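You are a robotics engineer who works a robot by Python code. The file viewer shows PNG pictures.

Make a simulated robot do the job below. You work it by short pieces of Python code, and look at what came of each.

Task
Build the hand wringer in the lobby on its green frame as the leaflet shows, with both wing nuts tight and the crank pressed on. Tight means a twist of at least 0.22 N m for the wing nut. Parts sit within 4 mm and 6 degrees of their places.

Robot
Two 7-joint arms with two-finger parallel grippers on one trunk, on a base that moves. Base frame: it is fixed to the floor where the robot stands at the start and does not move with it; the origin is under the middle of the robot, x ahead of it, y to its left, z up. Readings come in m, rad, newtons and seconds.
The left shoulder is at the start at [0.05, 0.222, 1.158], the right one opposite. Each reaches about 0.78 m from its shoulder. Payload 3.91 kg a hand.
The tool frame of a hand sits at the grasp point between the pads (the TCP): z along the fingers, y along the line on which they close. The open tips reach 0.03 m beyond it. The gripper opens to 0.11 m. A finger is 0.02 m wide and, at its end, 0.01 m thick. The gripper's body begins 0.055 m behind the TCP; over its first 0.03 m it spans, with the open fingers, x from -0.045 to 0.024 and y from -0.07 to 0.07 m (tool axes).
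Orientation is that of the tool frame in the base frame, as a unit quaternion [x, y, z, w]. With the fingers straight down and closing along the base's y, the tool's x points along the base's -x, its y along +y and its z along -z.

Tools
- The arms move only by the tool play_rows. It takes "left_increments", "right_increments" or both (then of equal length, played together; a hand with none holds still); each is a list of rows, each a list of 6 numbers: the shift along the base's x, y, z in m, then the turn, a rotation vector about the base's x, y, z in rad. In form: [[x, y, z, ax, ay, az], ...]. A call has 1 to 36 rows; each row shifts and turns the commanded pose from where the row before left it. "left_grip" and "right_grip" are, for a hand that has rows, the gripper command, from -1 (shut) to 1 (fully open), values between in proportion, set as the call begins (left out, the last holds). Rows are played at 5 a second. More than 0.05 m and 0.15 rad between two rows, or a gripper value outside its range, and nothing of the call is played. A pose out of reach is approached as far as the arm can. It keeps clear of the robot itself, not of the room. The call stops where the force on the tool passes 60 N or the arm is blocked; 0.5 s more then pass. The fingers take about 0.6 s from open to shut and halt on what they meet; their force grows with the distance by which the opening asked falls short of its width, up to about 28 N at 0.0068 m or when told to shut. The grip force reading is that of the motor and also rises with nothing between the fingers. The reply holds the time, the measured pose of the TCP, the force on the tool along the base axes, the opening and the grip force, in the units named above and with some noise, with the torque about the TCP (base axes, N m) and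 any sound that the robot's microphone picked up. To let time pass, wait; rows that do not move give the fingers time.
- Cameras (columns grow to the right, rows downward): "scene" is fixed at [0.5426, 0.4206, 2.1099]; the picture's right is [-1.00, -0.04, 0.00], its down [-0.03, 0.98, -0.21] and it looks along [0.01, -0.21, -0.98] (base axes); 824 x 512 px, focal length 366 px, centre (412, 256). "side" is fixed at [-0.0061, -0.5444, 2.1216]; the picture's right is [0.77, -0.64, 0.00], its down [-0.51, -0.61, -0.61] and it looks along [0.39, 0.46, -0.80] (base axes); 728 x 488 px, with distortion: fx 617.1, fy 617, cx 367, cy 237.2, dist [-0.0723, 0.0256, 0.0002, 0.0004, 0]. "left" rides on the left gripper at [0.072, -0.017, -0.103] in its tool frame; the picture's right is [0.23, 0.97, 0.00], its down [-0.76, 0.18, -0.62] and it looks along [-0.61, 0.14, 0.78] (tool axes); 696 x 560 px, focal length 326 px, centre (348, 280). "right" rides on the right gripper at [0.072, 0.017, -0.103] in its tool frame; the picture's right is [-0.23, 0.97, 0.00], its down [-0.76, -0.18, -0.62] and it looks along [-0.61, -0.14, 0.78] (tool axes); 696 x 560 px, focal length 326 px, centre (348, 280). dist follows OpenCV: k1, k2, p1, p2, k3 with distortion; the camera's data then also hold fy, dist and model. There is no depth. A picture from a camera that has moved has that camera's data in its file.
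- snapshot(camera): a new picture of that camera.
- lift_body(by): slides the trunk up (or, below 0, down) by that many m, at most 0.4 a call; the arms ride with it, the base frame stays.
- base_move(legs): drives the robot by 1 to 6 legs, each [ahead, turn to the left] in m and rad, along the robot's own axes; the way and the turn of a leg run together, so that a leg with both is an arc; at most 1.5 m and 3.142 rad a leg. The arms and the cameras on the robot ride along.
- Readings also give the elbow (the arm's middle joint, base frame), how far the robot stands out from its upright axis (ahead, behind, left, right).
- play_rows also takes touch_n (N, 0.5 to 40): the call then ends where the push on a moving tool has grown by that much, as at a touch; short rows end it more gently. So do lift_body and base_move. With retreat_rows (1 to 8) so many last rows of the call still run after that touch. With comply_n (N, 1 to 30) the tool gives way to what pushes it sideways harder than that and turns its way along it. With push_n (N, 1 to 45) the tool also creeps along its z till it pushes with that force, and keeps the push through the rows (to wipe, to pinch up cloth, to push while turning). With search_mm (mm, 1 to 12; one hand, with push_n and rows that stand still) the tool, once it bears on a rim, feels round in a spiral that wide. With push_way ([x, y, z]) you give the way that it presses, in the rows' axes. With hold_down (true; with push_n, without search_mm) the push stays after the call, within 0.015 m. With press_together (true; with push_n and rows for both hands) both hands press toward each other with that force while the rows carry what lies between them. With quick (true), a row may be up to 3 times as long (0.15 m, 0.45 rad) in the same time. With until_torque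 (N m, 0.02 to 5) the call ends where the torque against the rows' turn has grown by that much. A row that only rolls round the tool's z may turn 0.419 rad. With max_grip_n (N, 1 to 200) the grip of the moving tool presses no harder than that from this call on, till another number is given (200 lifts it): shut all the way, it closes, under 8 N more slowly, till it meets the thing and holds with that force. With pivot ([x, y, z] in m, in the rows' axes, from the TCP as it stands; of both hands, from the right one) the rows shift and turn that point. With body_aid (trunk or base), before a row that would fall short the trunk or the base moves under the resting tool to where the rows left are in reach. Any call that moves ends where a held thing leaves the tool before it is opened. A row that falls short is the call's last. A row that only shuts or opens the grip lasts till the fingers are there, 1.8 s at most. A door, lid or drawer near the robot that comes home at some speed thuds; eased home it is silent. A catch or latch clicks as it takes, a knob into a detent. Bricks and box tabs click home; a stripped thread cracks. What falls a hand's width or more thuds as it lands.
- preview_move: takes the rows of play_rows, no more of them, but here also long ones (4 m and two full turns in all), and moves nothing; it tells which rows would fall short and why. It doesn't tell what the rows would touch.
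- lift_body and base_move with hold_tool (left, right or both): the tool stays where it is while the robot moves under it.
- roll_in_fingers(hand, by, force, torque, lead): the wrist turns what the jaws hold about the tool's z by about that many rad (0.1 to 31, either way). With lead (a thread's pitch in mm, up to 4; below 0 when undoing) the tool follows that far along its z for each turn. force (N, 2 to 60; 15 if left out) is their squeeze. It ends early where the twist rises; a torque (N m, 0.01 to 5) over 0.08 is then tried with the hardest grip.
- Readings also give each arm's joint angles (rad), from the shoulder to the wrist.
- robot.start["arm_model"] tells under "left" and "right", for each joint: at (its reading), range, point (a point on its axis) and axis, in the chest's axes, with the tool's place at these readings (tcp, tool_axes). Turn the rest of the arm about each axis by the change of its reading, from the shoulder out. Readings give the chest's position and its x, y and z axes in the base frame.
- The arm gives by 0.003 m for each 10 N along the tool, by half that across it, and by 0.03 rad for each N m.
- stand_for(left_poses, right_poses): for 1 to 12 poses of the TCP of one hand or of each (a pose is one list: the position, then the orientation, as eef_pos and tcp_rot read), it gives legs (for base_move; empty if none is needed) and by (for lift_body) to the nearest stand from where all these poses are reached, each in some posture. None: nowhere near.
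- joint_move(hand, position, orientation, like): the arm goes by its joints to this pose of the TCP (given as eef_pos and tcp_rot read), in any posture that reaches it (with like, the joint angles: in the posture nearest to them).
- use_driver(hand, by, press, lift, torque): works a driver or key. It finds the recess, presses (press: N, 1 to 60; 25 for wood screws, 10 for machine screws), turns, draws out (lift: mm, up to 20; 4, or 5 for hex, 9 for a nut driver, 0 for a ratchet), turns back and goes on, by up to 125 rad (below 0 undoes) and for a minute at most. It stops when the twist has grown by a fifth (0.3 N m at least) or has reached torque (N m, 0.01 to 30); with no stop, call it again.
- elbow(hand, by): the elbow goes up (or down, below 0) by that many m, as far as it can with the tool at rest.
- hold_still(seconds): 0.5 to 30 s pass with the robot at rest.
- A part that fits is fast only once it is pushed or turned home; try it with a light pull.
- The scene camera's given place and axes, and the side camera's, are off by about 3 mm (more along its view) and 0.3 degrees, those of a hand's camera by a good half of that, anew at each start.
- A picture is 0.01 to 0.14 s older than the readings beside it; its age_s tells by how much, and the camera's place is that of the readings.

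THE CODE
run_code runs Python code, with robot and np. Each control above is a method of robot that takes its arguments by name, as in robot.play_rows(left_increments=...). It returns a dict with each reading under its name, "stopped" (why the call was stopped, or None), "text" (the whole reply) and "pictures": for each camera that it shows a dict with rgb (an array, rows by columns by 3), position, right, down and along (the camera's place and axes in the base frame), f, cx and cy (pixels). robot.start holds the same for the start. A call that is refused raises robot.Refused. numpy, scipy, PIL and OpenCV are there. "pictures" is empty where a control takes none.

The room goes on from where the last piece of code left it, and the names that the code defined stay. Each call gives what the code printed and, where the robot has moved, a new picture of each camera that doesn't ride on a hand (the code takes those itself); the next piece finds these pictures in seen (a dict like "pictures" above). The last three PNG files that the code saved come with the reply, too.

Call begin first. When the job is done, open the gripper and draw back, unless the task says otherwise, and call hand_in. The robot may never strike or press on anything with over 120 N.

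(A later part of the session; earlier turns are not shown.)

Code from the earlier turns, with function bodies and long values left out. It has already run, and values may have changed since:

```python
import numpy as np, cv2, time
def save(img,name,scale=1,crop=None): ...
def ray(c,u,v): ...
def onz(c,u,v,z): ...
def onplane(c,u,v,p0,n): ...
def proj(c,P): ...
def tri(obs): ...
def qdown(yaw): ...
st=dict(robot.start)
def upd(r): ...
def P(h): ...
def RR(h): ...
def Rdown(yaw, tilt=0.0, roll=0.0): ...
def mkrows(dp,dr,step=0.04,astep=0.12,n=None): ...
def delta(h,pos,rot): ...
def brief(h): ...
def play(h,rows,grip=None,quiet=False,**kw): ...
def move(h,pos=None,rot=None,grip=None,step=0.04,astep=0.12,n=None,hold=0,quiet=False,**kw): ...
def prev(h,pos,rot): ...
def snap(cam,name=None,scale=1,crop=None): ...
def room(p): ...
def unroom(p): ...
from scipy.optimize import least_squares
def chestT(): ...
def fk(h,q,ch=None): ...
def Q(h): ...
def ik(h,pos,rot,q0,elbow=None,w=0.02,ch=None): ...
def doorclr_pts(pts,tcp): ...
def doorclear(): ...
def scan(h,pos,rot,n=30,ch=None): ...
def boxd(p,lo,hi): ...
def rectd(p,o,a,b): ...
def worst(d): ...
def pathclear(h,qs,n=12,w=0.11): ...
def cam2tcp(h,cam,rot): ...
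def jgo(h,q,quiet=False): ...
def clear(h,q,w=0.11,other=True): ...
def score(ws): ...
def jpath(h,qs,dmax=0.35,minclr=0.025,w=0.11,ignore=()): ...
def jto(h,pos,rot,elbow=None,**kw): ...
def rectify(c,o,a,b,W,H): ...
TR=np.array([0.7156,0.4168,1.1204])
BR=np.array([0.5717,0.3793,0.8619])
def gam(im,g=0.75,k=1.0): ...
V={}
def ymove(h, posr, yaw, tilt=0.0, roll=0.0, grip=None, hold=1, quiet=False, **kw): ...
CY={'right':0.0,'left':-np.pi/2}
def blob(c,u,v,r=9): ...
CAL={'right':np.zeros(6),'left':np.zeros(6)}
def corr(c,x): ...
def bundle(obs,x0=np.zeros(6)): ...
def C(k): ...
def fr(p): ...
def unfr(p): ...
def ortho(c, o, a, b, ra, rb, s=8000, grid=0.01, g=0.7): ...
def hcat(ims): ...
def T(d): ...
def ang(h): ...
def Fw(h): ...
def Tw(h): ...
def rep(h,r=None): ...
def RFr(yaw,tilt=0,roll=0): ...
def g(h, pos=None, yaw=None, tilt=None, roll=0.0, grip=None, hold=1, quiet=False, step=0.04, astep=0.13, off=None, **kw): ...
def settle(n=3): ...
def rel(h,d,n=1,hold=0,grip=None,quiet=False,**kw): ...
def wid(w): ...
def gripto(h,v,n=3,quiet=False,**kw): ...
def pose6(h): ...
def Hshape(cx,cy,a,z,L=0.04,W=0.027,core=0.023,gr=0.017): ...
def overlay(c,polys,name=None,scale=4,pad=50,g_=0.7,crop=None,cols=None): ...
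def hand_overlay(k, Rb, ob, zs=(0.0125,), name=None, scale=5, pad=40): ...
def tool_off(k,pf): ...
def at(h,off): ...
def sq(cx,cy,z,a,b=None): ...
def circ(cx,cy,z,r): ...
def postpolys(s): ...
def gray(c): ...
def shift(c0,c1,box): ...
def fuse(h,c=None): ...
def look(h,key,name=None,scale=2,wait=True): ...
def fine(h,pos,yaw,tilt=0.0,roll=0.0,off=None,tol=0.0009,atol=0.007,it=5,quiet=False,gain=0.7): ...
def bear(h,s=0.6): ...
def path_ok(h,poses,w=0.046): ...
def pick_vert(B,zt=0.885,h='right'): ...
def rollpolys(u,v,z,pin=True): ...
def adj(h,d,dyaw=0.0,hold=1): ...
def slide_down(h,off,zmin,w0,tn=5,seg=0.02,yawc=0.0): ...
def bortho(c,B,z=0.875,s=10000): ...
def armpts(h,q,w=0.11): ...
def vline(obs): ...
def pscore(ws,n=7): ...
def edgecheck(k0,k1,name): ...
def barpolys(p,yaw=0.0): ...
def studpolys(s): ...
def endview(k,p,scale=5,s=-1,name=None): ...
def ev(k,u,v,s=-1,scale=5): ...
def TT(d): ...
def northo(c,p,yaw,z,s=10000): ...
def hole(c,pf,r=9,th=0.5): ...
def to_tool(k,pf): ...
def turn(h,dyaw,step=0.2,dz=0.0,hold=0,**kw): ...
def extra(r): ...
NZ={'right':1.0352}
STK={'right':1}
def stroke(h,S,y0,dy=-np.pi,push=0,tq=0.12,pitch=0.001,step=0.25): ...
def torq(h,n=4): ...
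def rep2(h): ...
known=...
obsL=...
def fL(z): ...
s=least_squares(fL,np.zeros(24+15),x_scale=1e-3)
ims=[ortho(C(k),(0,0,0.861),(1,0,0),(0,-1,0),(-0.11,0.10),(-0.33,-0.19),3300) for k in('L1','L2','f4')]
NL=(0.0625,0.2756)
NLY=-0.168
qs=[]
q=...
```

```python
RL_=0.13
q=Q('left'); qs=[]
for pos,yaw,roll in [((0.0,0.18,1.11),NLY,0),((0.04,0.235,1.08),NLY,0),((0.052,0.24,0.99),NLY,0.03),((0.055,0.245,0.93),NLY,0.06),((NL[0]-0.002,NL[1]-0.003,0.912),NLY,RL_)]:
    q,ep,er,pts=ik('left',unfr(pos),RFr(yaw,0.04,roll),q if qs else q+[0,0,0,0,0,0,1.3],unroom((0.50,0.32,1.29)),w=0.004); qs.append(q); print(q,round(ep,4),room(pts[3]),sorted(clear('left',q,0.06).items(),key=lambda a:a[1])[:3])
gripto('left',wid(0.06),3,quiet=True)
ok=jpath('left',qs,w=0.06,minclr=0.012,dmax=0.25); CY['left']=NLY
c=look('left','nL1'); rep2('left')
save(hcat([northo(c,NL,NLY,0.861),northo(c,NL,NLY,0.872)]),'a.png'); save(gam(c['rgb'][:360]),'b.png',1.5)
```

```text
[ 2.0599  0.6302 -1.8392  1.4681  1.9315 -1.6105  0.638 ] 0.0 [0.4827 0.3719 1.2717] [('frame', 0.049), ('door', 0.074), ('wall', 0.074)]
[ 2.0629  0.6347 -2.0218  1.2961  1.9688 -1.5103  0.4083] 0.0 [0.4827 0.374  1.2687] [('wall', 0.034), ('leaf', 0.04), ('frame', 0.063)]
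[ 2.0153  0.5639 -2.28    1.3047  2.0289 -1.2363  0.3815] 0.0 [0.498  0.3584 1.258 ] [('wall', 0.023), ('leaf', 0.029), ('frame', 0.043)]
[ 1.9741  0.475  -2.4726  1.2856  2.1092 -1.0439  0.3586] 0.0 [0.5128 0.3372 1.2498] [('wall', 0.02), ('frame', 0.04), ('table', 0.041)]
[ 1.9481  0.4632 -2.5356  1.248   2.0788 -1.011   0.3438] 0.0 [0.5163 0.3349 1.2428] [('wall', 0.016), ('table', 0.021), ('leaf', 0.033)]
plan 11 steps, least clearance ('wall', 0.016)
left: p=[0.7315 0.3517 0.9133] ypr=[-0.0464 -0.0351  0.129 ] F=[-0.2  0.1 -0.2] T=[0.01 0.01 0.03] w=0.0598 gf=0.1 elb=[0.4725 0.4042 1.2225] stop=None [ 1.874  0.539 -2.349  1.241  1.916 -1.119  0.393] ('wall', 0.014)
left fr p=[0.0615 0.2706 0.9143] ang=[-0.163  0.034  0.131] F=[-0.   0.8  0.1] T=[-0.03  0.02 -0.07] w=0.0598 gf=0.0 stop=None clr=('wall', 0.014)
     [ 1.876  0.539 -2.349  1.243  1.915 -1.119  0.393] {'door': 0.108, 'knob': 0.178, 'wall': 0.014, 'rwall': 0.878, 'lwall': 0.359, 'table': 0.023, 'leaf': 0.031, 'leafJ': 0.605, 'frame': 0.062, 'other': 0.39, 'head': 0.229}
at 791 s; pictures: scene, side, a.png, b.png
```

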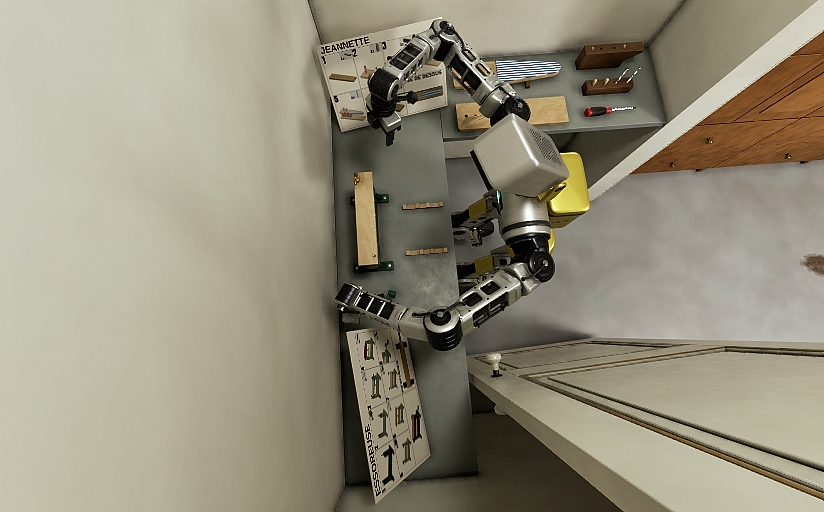

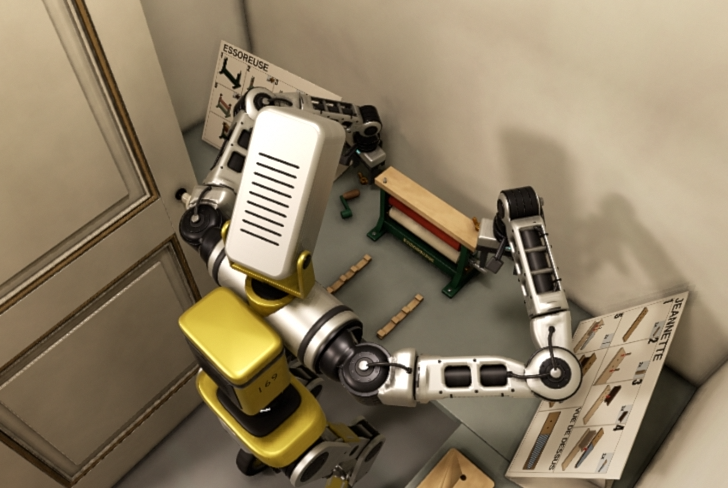

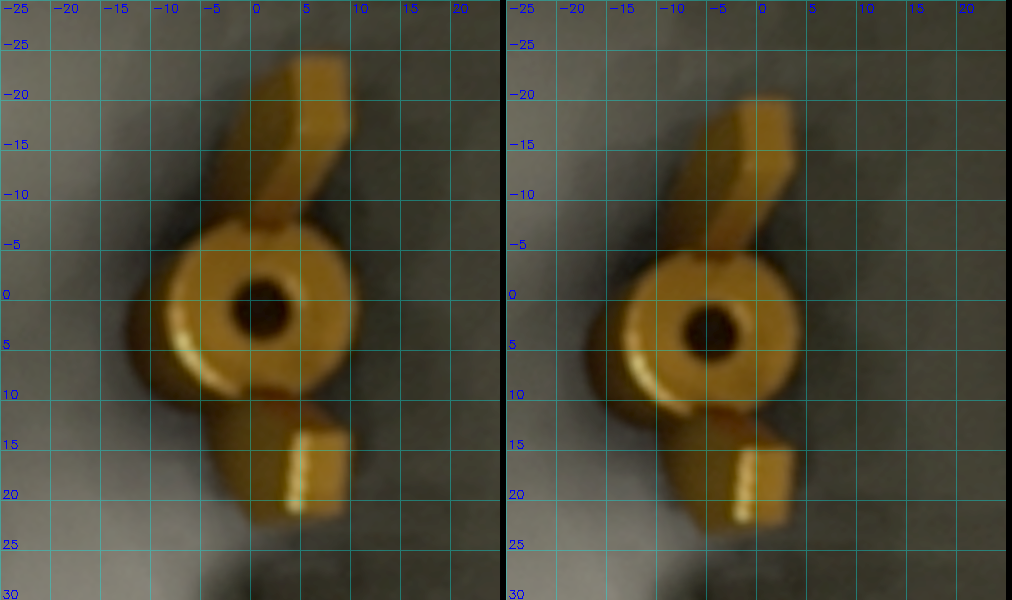

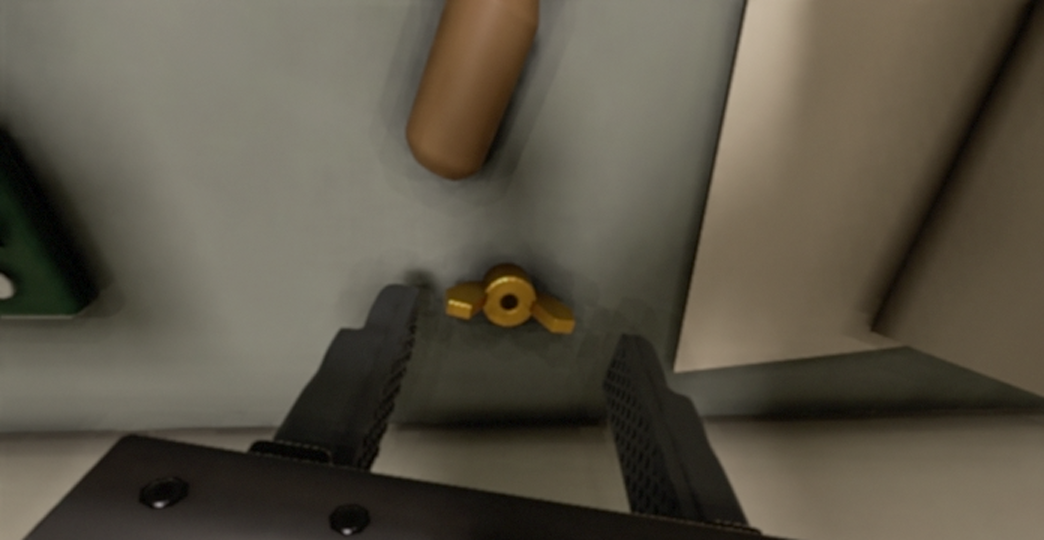

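```python
NL=(0.0633,0.2746); O21=np.array([0,0,0.022])
g('left',[NL[0],NL[1],0.882],NLY,0.04,RL_,off=O21,quiet=True,step=0.006,touch_n=4)
fine('left',[NL[0],NL[1],0.879],NLY,0.04,RL_,off=O21,it=2)
z=at('left',O21)[2]; rel('left',[0,0,0.8665-z],n=4,hold=1,touch_n=4)
gripto('left',-1,5,max_grip_n=20); print(sorted(clear('left',Q('left'),0.045).items(),key=lambda a:a[1])[:3])
c=look('left','nL2'); a=northo(c,NL,NLY,0.861)
if abs(st['left_gripper_width']-0.043)<0.002:
    rel('left',[0,0,0.008],n=2,quiet=True); rel('left',[-0.006,-0.042,0],n=4,quiet=True)
    rel('left',[0,0,-0.013],n=6,touch_n=2.5); p=at('left',O21); print(p)
    gripto('left',wid(0.06),4,max_grip_n=200)
    g('left',[p[0],p[1],0.90],NLY,0.04,RL_,off=O21,quiet=True)
    g('left',[p[0],p[1],0.912],NLY,0,0)
    c=look('left','nL3'); NL2=p[:2]
    save(hcat([a,northo(c,NL2,NLY,0.861),northo(c,NL2,NLY,0.872)]),'a.png'); rep2('left')
```

```text
fine 2 [ 1.57  0.74 -1.96] 0.0063
left fr p=[0.0619 0.2736 0.8866] ang=[-0.171  0.045  0.133] F=[0.5 0.4 0.5] T=[0.02 0.01 0.02] w=0.0598 gf=0.0 stop=None clr=('table', -0.004)
left fr p=[0.0619 0.2737 0.8864] ang=[-0.171  0.045  0.133] F=[0.  0.4 0. ] T=[-0.03 -0.02 -0.02] w=0.0424 gf=19.3 stop=None clr=('table', -0.003)
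[('table', -0.003), ('wall', 0.016), ('leaf', 0.023)]
left fr p=[0.0562 0.2293 0.8871] ang=[-0.174  0.047  0.131] F=[ 0.2 -0.5  0.5] T=[-0.02  0.01 -0.02] w=0.0424 gf=19.2 stop=stopped in row 6 (left hand): the force on the tool changed by as much as was asked; the commanded pose now lies on the row's line, as far along as the tool got clr=('table', -0.003)
   >> stopped in row 6 (left hand): the force on the tool changed by as much as was asked; the commanded pose now lies on the row's line, as far along as the tool got
[0.0577 0.232  0.8653]
left fr p=[0.0561 0.2294 0.8871] ang=[-0.174  0.047  0.131] F=[ 0.1 -0.3  0.9] T=[-0.02  0.01  0.  ] w=0.0597 gf=0.0 stop=None clr=('table', -0.004)
left fr p=[0.0594 0.2335 0.9111] ang=[-0.166  0.006 -0.004] F=[-0.  -0.3 -0.3] T=[-0.01  0.    0.  ] w=0.0597 gf=0.0 stop=None clr=('wall', 0.014)
left fr p=[0.0595 0.2326 0.9109] ang=[-0.165  0.004 -0.002] F=[0.6 0.5 0.1] T=[-0.   -0.01  0.01] w=0.0597 gf=0.0 stop=None clr=('wall', 0.014)
     [ 1.703  0.578 -2.03   1.196  1.826 -1.25   0.393] {'door': 0.103, 'knob': 0.161, 'wall': 0.014, 'rwall': 0.855, 'lwall': 0.352, 'table': 0.025, 'leaf': 0.038, 'leafJ': 0.575, 'frame': 0.032, 'other': 0.38, 'head': 0.236}
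at 804 s; pictures: scene, side, a.png
```

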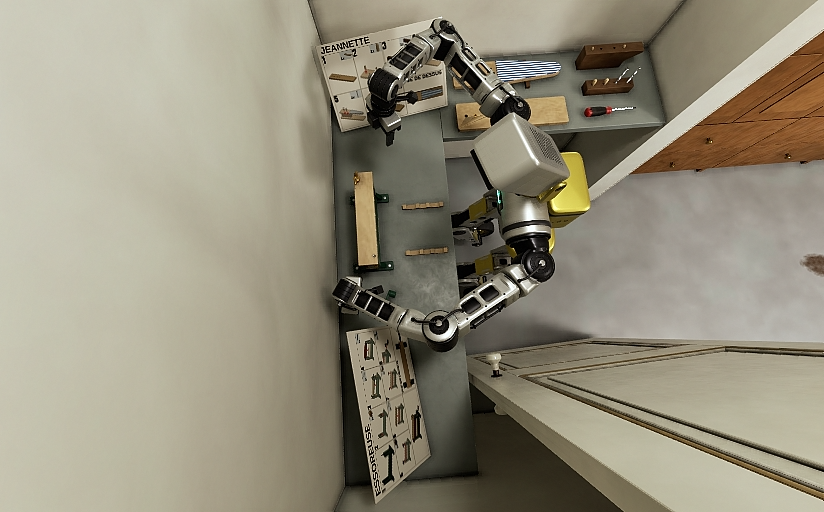

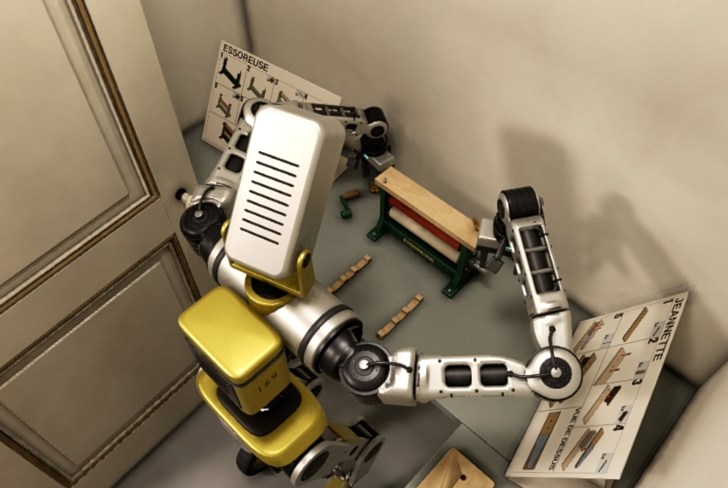

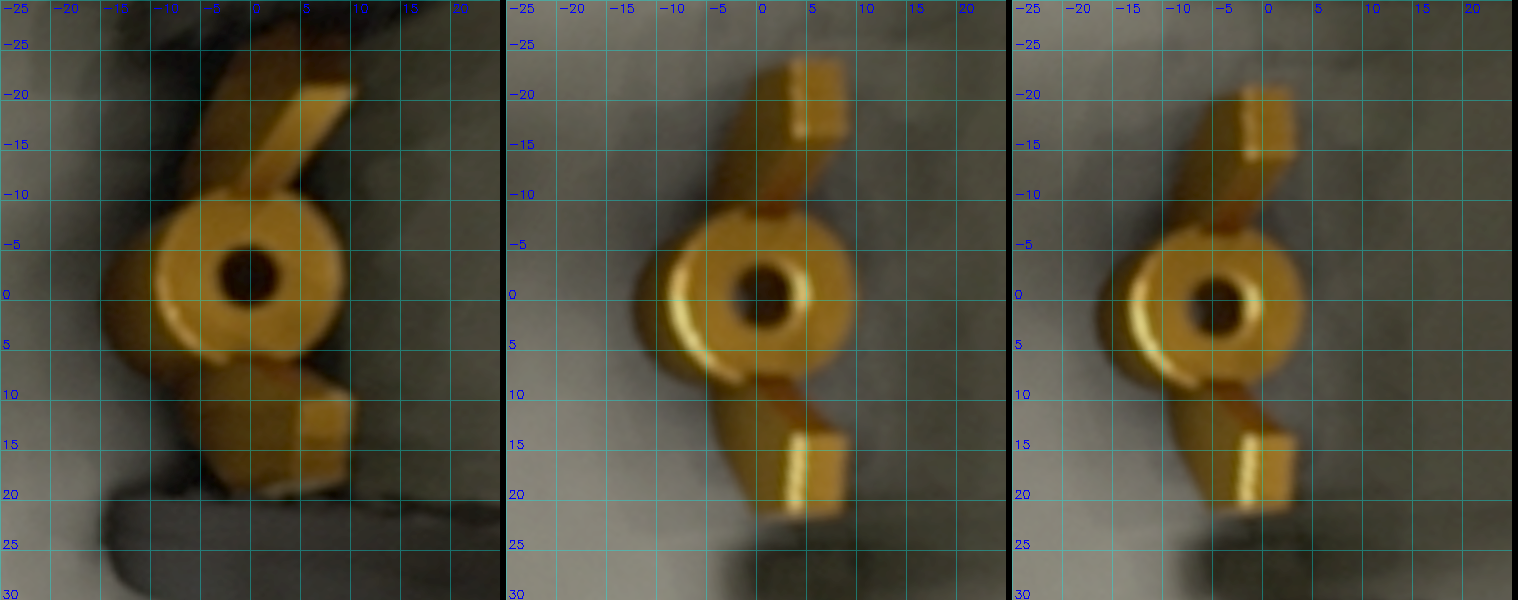

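```python
N0=np.array([0.0583,0.2323,0.861])
g('left',[N0[0],N0[1],0.895],NLY,0,step=0.006,quiet=True,touch_n=4)
rel('left',[0,0,0.887-fr(P('left'))[2]],n=3,hold=1,touch_n=4,quiet=True)
for i in range(4):
    c=look('left','nL6'); pf,ar=hole(c,N0,11); o=tool_off('nL6',pf); print(pf,ar,o)
    if abs(o[0])<0.0005 and abs(o[1])<0.001: break
    d=c['R'].apply([o[0]*0.8,o[1]*0.8,0]); play('left',[list(map(float,np.r_[d[:2],0,0,0,0]))]+[[0.0]*6]*2,None,True)
gripto('left',-1,5)
c=look('left','nL7'); pf,ar=hole(c,N0,11); o=tool_off('nL7',pf); print(pf,ar,o)
ONL=o+[0,0,0.011]; ONL[1]*=0.5
rel('left',[-0.005,0,0.03],n=3,quiet=True)
g('left',[0.045,0.232,1.0],NLY,0,quiet=True,step=0.025)
g('left',[0.03,0.225,1.11],NLY,0,quiet=True,step=0.025)
SL=np.array([-0.0198,0.125,1.043])
g('left',[SL[0],SL[1],1.075],np.pi/2,0,off=ONL)
fine('left',[SL[0],SL[1],1.068],np.pi/2,off=ONL,it=3,atol=0.005)
c=look('left','sL0'); p=at('left',ONL); print(p,Q('left'),tool_off('sL0',hole(c,p+[0,0,0.011],11)[0]))
save(hcat([northo(c,SL,0,1.043),northo(c,SL,0,1.030),northo(c,SL,0,p[2]+0.011)]),'a.png')
```

```text
[0.0582 0.2323 0.861 ] 135.96875 [ 0.0009 -0.0002  0.0259]
[0.058  0.2326 0.861 ] 132.65625 [ 0.0001 -0.0003  0.0254]
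left fr p=[0.0587 0.232  0.8865] ang=[-0.168  0.    -0.004] F=[ 0.3  0.1 -0.3] T=[ 0.01 -0.02  0.02] w=0.0426 gf=27.5 stop=None clr=('table', -0.001)
[0.0581 0.233  0.861 ] 132.546875 [0.0001 0.0001 0.0252]
left fr p=[-0.0167  0.122   1.1125] ang=[1.569 0.002 0.007] F=[-0.3  0.4 -1.1] T=[0.   0.02 0.03] w=0.0426 gf=27.9 stop=None clr=('frame', 0.049)
fine 3 [ 0.79 -1.06  0.33] 0.0058
[-0.0206  0.126   1.0677] [ 2.244  0.454 -2.122  1.508  2.183 -1.428  2.417] [-0.      0.0002  0.0252]
at 819 s; pictures: scene, side, a.png
```

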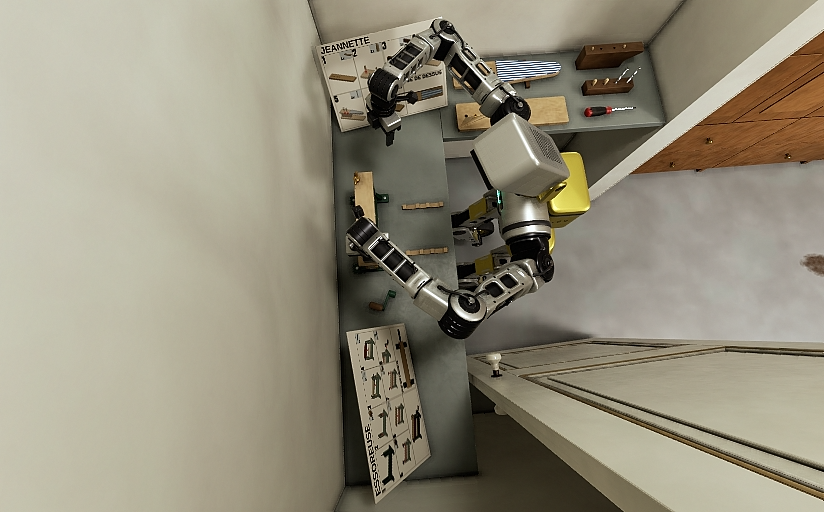

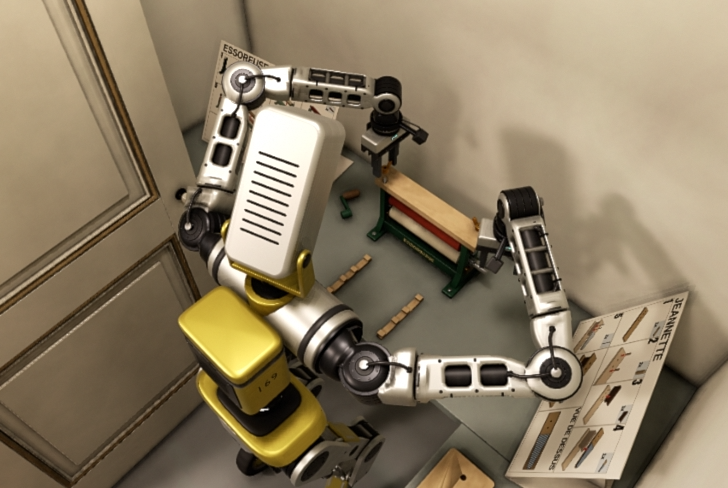

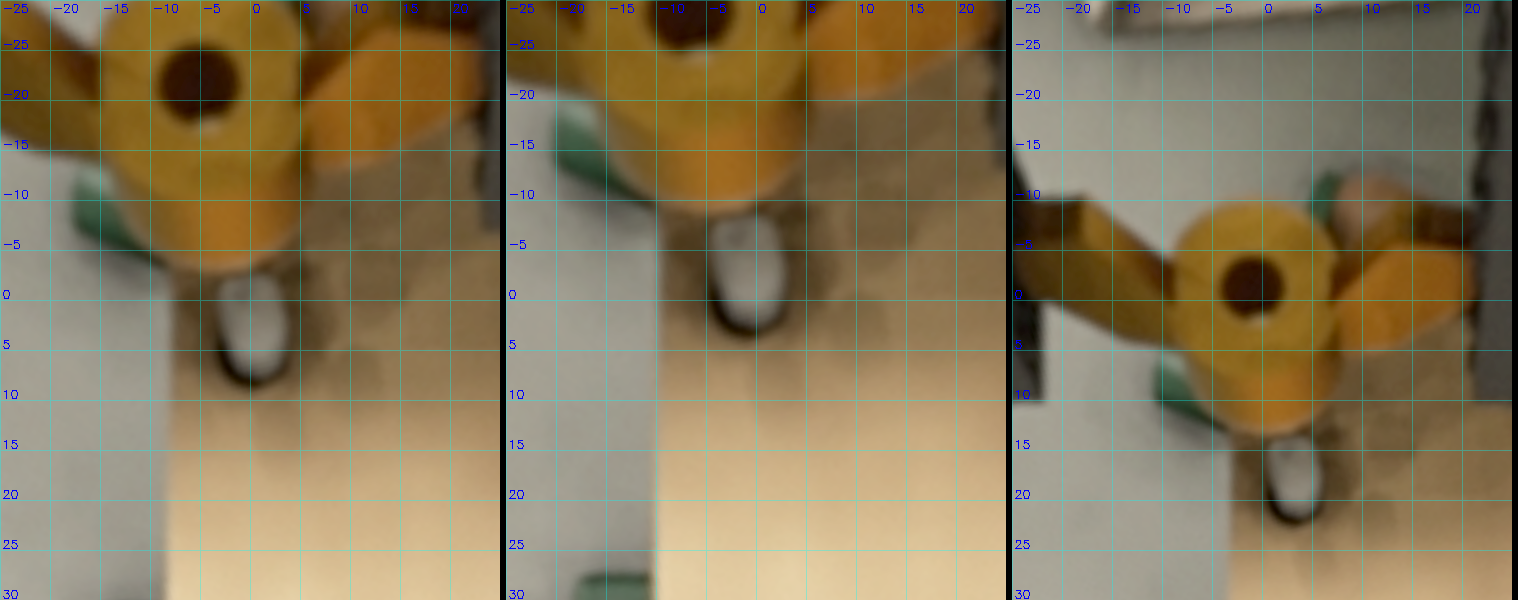

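```python
print(at('left',ONL), ang('left'), CY, NZ, STK, SL)
```

```text
[-0.0206  0.126   1.0677] [ 1.5672  0.0002 -0.0046] {'right': np.float64(0.5043519582448609), 'left': np.float64(1.568506974400996)} {'right': np.float64(1.031566529972823)} {'right': np.float64(8.266940054353922)} [-0.0198  0.125   1.043 ]
at 819 s; pictures: none, as the robot has not moved
```

```python
h='left'
adj(h,[0.0004,-0.0006,0],0,1)
rel(h,[0,0,-0.015],n=5,hold=2)
print(at(h,ONL),ang(h))
c=look(h,'nl_a','nl_a.png')
pn=at(h,ONL)
im=northo(c,SL,np.pi/2,1.043)
save(gam(im,0.7),'nl_b.png',1)
print(pn)
```

```text
left fr p=[-0.0204  0.1261  1.0879] ang=[ 1.567  0.001 -0.004] F=[ 0.1  0.3 -0.2] T=[0.01 0.02 0.  ] w=0.0426 gf=28.6 stop=None clr=('frame', 0.025)
[-0.0203  0.126   1.0517] [ 1.5672  0.0012 -0.0043]
[-0.0199  0.1248  1.0516]
at 822 s; pictures: scene, side, nl_a.png, nl_b.png
```

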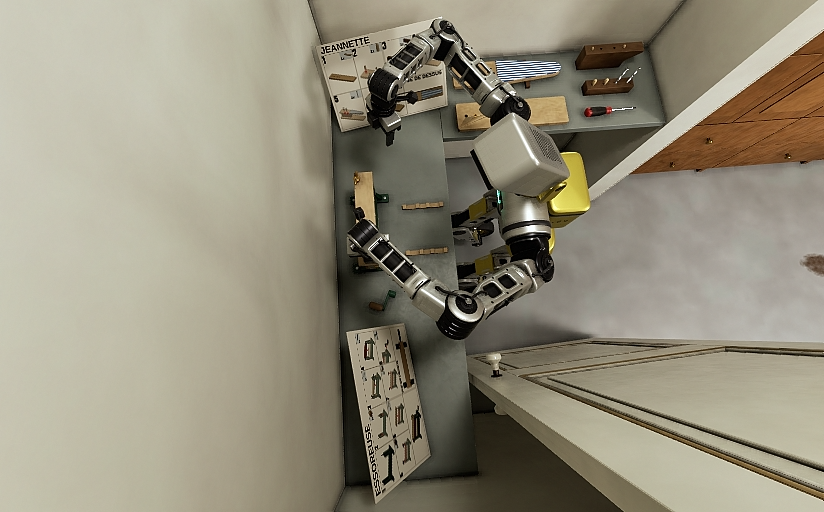

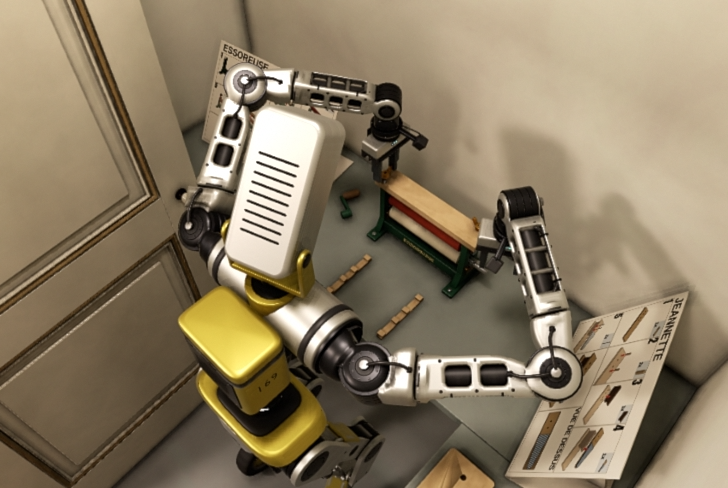

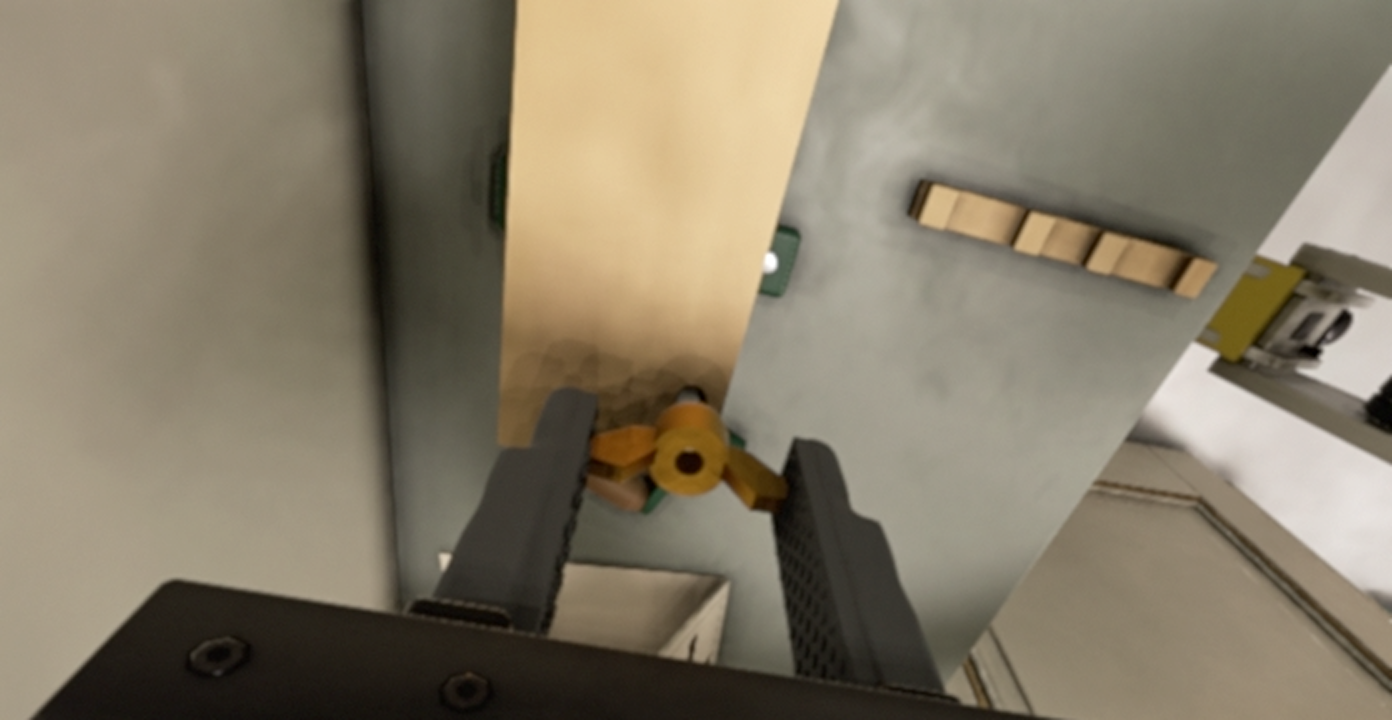

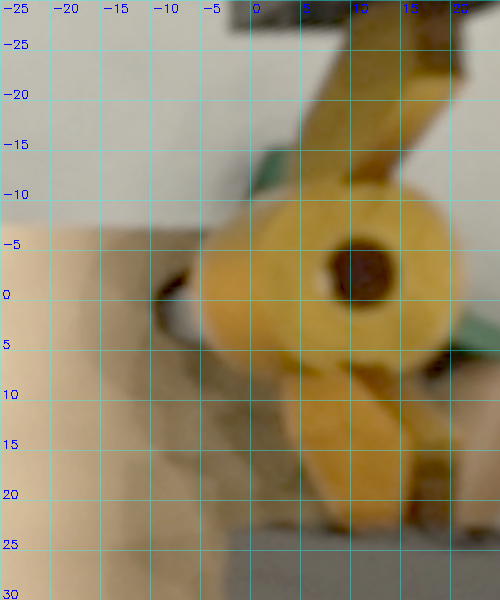

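```python
h='left'
print(bear(h))
r=rel(h,[0,0,-0.007],n=4,hold=1,touch_n=3)
print(at(h,ONL),bear(h))
r=rel(h,[0,0,-0.011],n=11,touch_n=3)
print(at(h,ONL),bear(h),Tw(h),extra(r))
```

```text
[ 0.1942 -0.3151 -0.31  ]
left fr p=[-0.0188  0.1255  1.082 ] ang=[ 1.567  0.003 -0.006] F=[-0.6  1.1  0.2] T=[-0.02 -0.02  0.01] w=0.0426 gf=27.9 stop=None clr=('frame', 0.019)
[-0.0186  0.1255  1.0458] [-0.1532 -0.1026 -0.17  ]
left fr p=[-0.019   0.1261  1.0706] ang=[ 1.567  0.003 -0.006] F=[-1.4  0.8 -0.2] T=[0.02 0.03 0.01] w=0.0426 gf=28.1 stop=stopped in row 11 (left hand): the force on the tool changed by as much as was asked; the commanded pose now lies on the row's line, as far along as the tool got clr=('frame', 0.009)
   >> stopped in row 11 (left hand): the force on the tool changed by as much as was asked; the commanded pose now lies on the row's line, as far along as the tool got
[-0.0189  0.1261  1.0344] [-0.158   1.7207  0.23  ] [ 0.0485 -0.0158 -0.02  ] stopped in row 11 (left hand): the force on the tool changed by as much as was asked; the commanded pose now lies on the row's line, as far along as the tool got
at 828 s; pictures: scene, side
```

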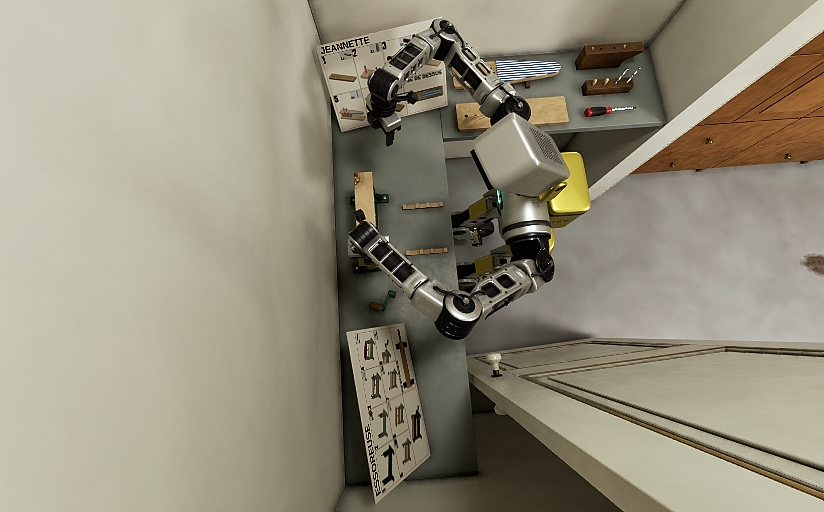

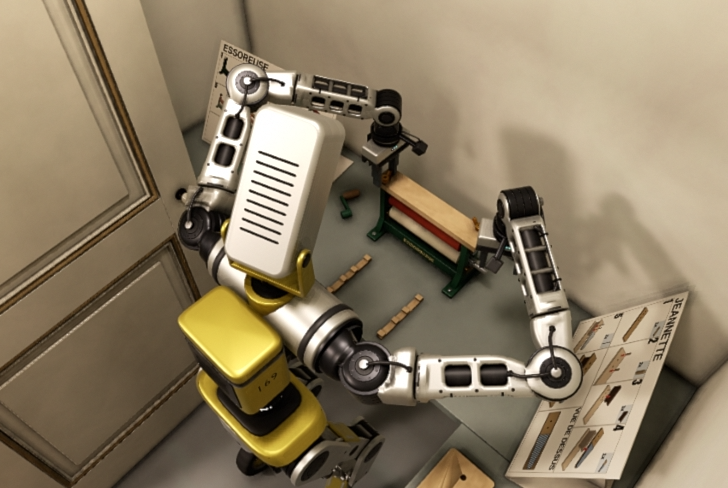

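```python
h='left'
c=look(h,'nl_b','nl_a.png')
print(at(h,ONL),bear(h))
for i in range(4):
    r=turn(h,-np.pi/4,push_n=3,until_torque=0.15)
    print(at(h,ONL),np.round(ang(h),3),np.round(Fw(h),1),np.round(Tw(h),2),st[h+'_gripper_width'],extra(r))
    if r['stopped']: break
c=look(h,'nl_c','nl_b.png')
```

```text
[-0.0188  0.1249  1.0346] [-0.0984  2.7307  0.4   ]
[-0.0186  0.126   1.0343] [ 0.788  0.006 -0.001] [-0.1  3.5  2.1] [0.01 0.04 0.01] 0.0426 
[-0.0188  0.1248  1.0343] [ 0.002  0.006 -0.002] [-0.8  0.8  1. ] [ 0.01 -0.    0.02] 0.0426 
[-0.0189  0.1244  1.0341] [-0.789  0.004 -0.001] [1.4 1.2 2.9] [-0.01  0.01  0.06] 0.0426 
[-0.0199  0.1245  1.0336] [-1.574  0.004 -0.002] [0.4 1.1 2.2] [-0.06  0.04  0.02] 0.0426
at 834 s; pictures: scene, side, nl_a.png, nl_b.png
```

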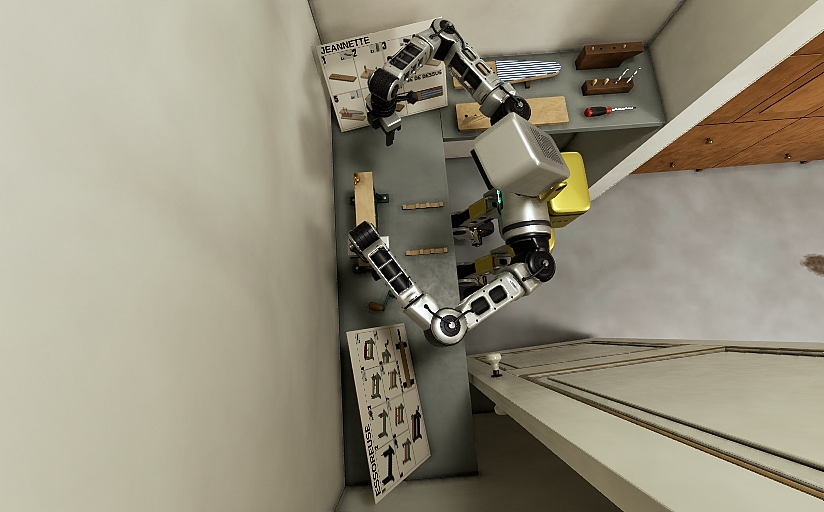

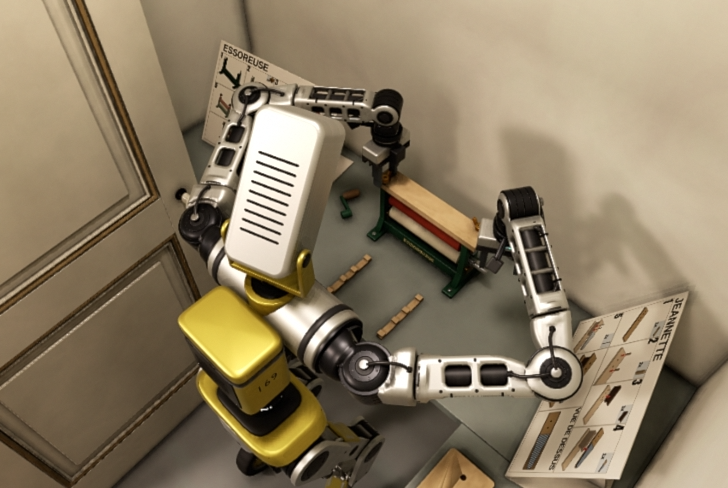

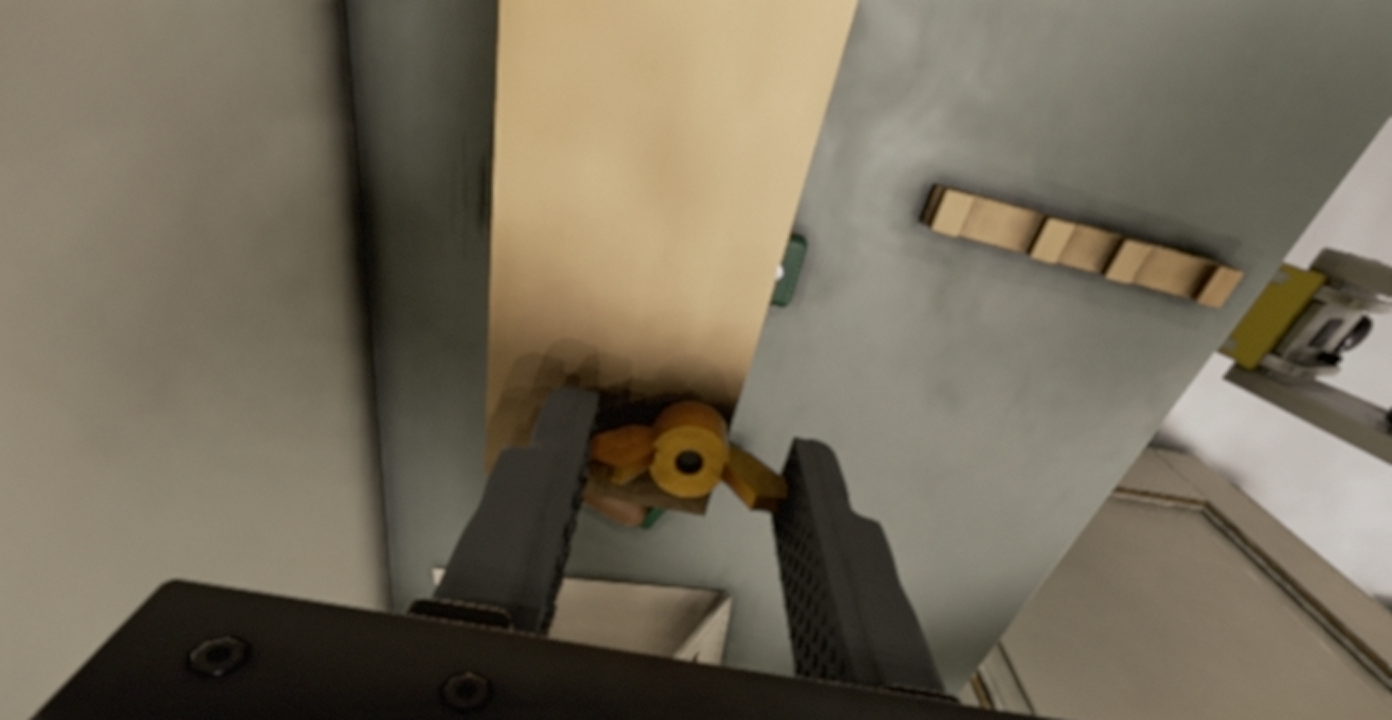

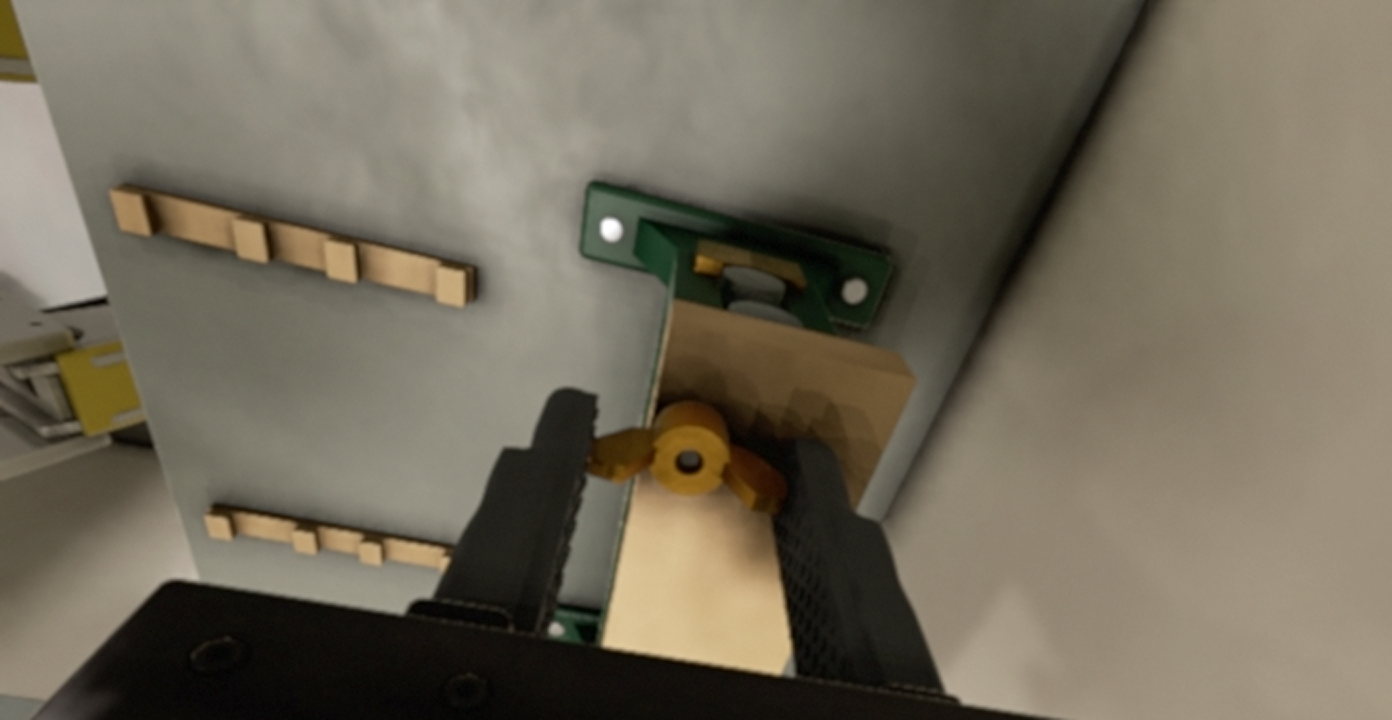

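```python
h='left'
NZ[h]=1.0343; STK[h]=1
SL2=np.array([-0.0194,0.1252,1.043])
print(clear(h,np.array(Q(h)),0.058))
for i in range(2):
    s=stroke(h,SL2,np.pi/2,push=3,step=0.2)
    print(s, st[h+'_elbow'] if h+'_elbow' in st else '')
    if s: break
c=look(h,'nl_d','nl_b.png')
print(at(h,ONL))
```

```text
{'door': 0.106, 'knob': 0.185, 'wall': 0.073, 'rwall': 0.774, 'lwall': 0.36, 'table': 0.183, 'leaf': 0.147, 'leafJ': 0.557, 'frame': 0.008, 'other': 0.244, 'head': 0.226}
2.0 w 0.0427 28.0 F0 [-3.   0.1 -0.2] F [ 2.  -4.4  3.3] T [-0.08  0.22  0.03] [-0.0193  0.1241  1.0704] [ 1.8   0.56 -1.57] 
False [0.4724, 0.4095, 1.2172]
3.0 w 0.0425 28.0 F0 [ 0.4  0.  -0.3] F [ 0.4 -5.5  1.8] T [-0.2   0.08  0.05] [-0.0193  0.1237  1.0706] [ 1.73  0.56 -1.46] 
False [0.4763, 0.4072, 1.2033]
[-0.0187  0.1237  1.0349]
at 857 s; pictures: scene, side, nl_b.png
```

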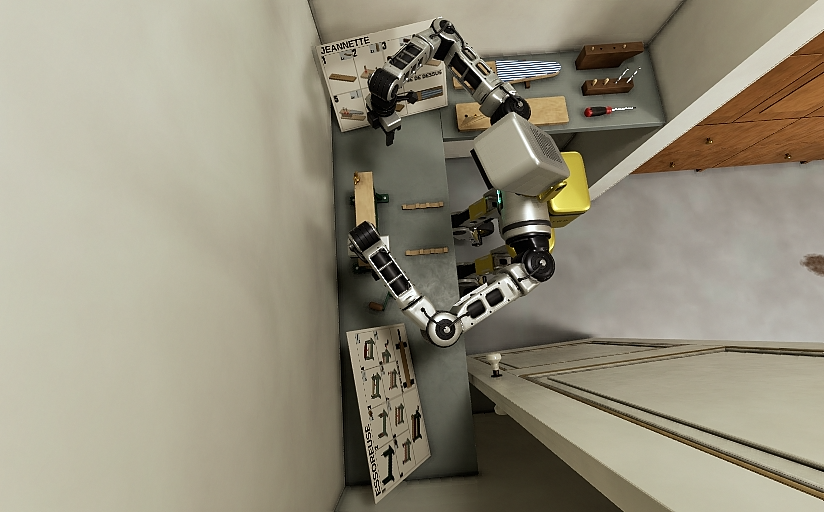

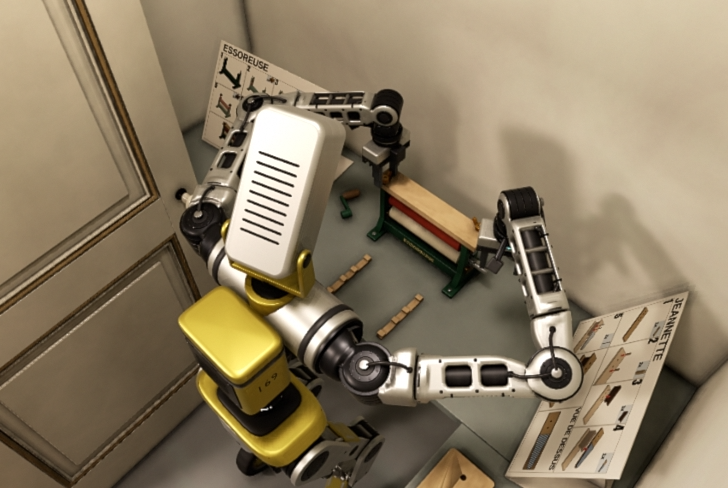

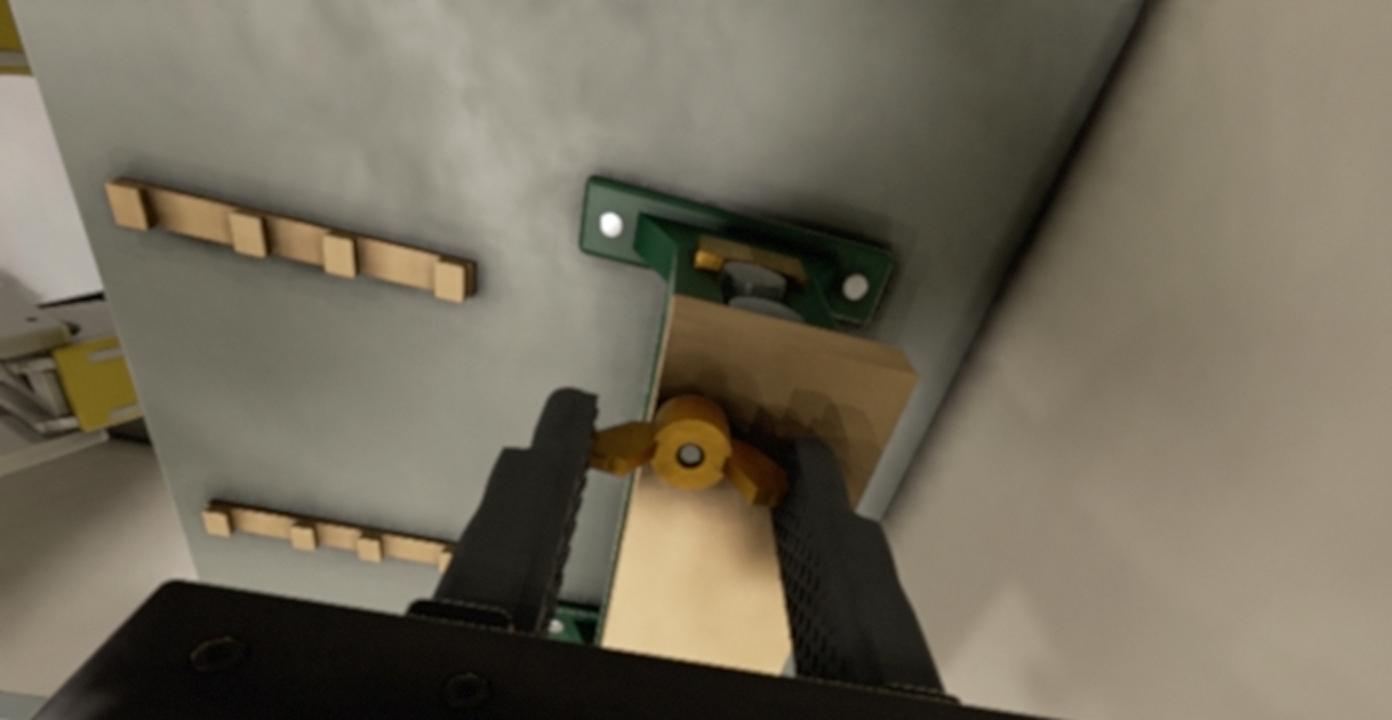

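```python
h='left'
SL2=np.array([-0.0194,0.1243,1.043])
for i in range(3):
    s=stroke(h,SL2,np.pi/2,push=3 if i==0 else 0,step=0.22)
    print(s, st[h+'_elbow'],clear(h,np.array(Q(h)),0.058))
    if s: break
c=look(h,'nl_e','nl_b.png')
print(at(h,ONL))
```

```text
4.0 w 0.0425 27.8 F0 [0.3 0.5 0.2] F [ 0.6 -0.1  3.2] T [0.   0.02 0.06] [-0.0199  0.1263  1.0711] [ 1.66  0.55 -1.37] 
False [0.4787, 0.4047, 1.1883] {'door': 0.115, 'knob': 0.168, 'wall': 0.073, 'rwall': 0.773, 'lwall': 0.362, 'table': 0.184, 'leaf': 0.148, 'leafJ': 0.557, 'frame': 0.009, 'other': 0.243, 'head': 0.231}
5.01 w 0.0427 28.0 F0 [-3.3  0.5 -0.2] F [0.8 0.1 2.6] T [-0.01  0.04  0.01] [-0.0189  0.1242  1.0689] [ 1.65  0.55 -1.37] 
False [0.4783, 0.4073, 1.1887] {'door': 0.114, 'knob': 0.168, 'wall': 0.072, 'rwall': 0.774, 'lwall': 0.361, 'table': 0.182, 'leaf': 0.146, 'leafJ': 0.557, 'frame': 0.007, 'other': 0.244, 'head': 0.231}
6.0 w 0.0426 27.8 F0 [-0.2 -0.1 -0.2] F [-0.3 -0.2  0.1] T [ 0.   -0.05 -0.05] [-0.0189  0.1261  1.0691] [ 1.63  0.55 -1.35] 
False [0.4786, 0.4069, 1.1861] {'door': 0.114, 'knob': 0.168, 'wall': 0.073, 'rwall': 0.774, 'lwall': 0.361, 'table': 0.181, 'leaf': 0.146, 'leafJ': 0.556, 'frame': 0.006, 'other': 0.244, 'head': 0.231}
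[-0.0195  0.1258  1.0331]
at 891 s; pictures: scene, side, nl_b.png
```

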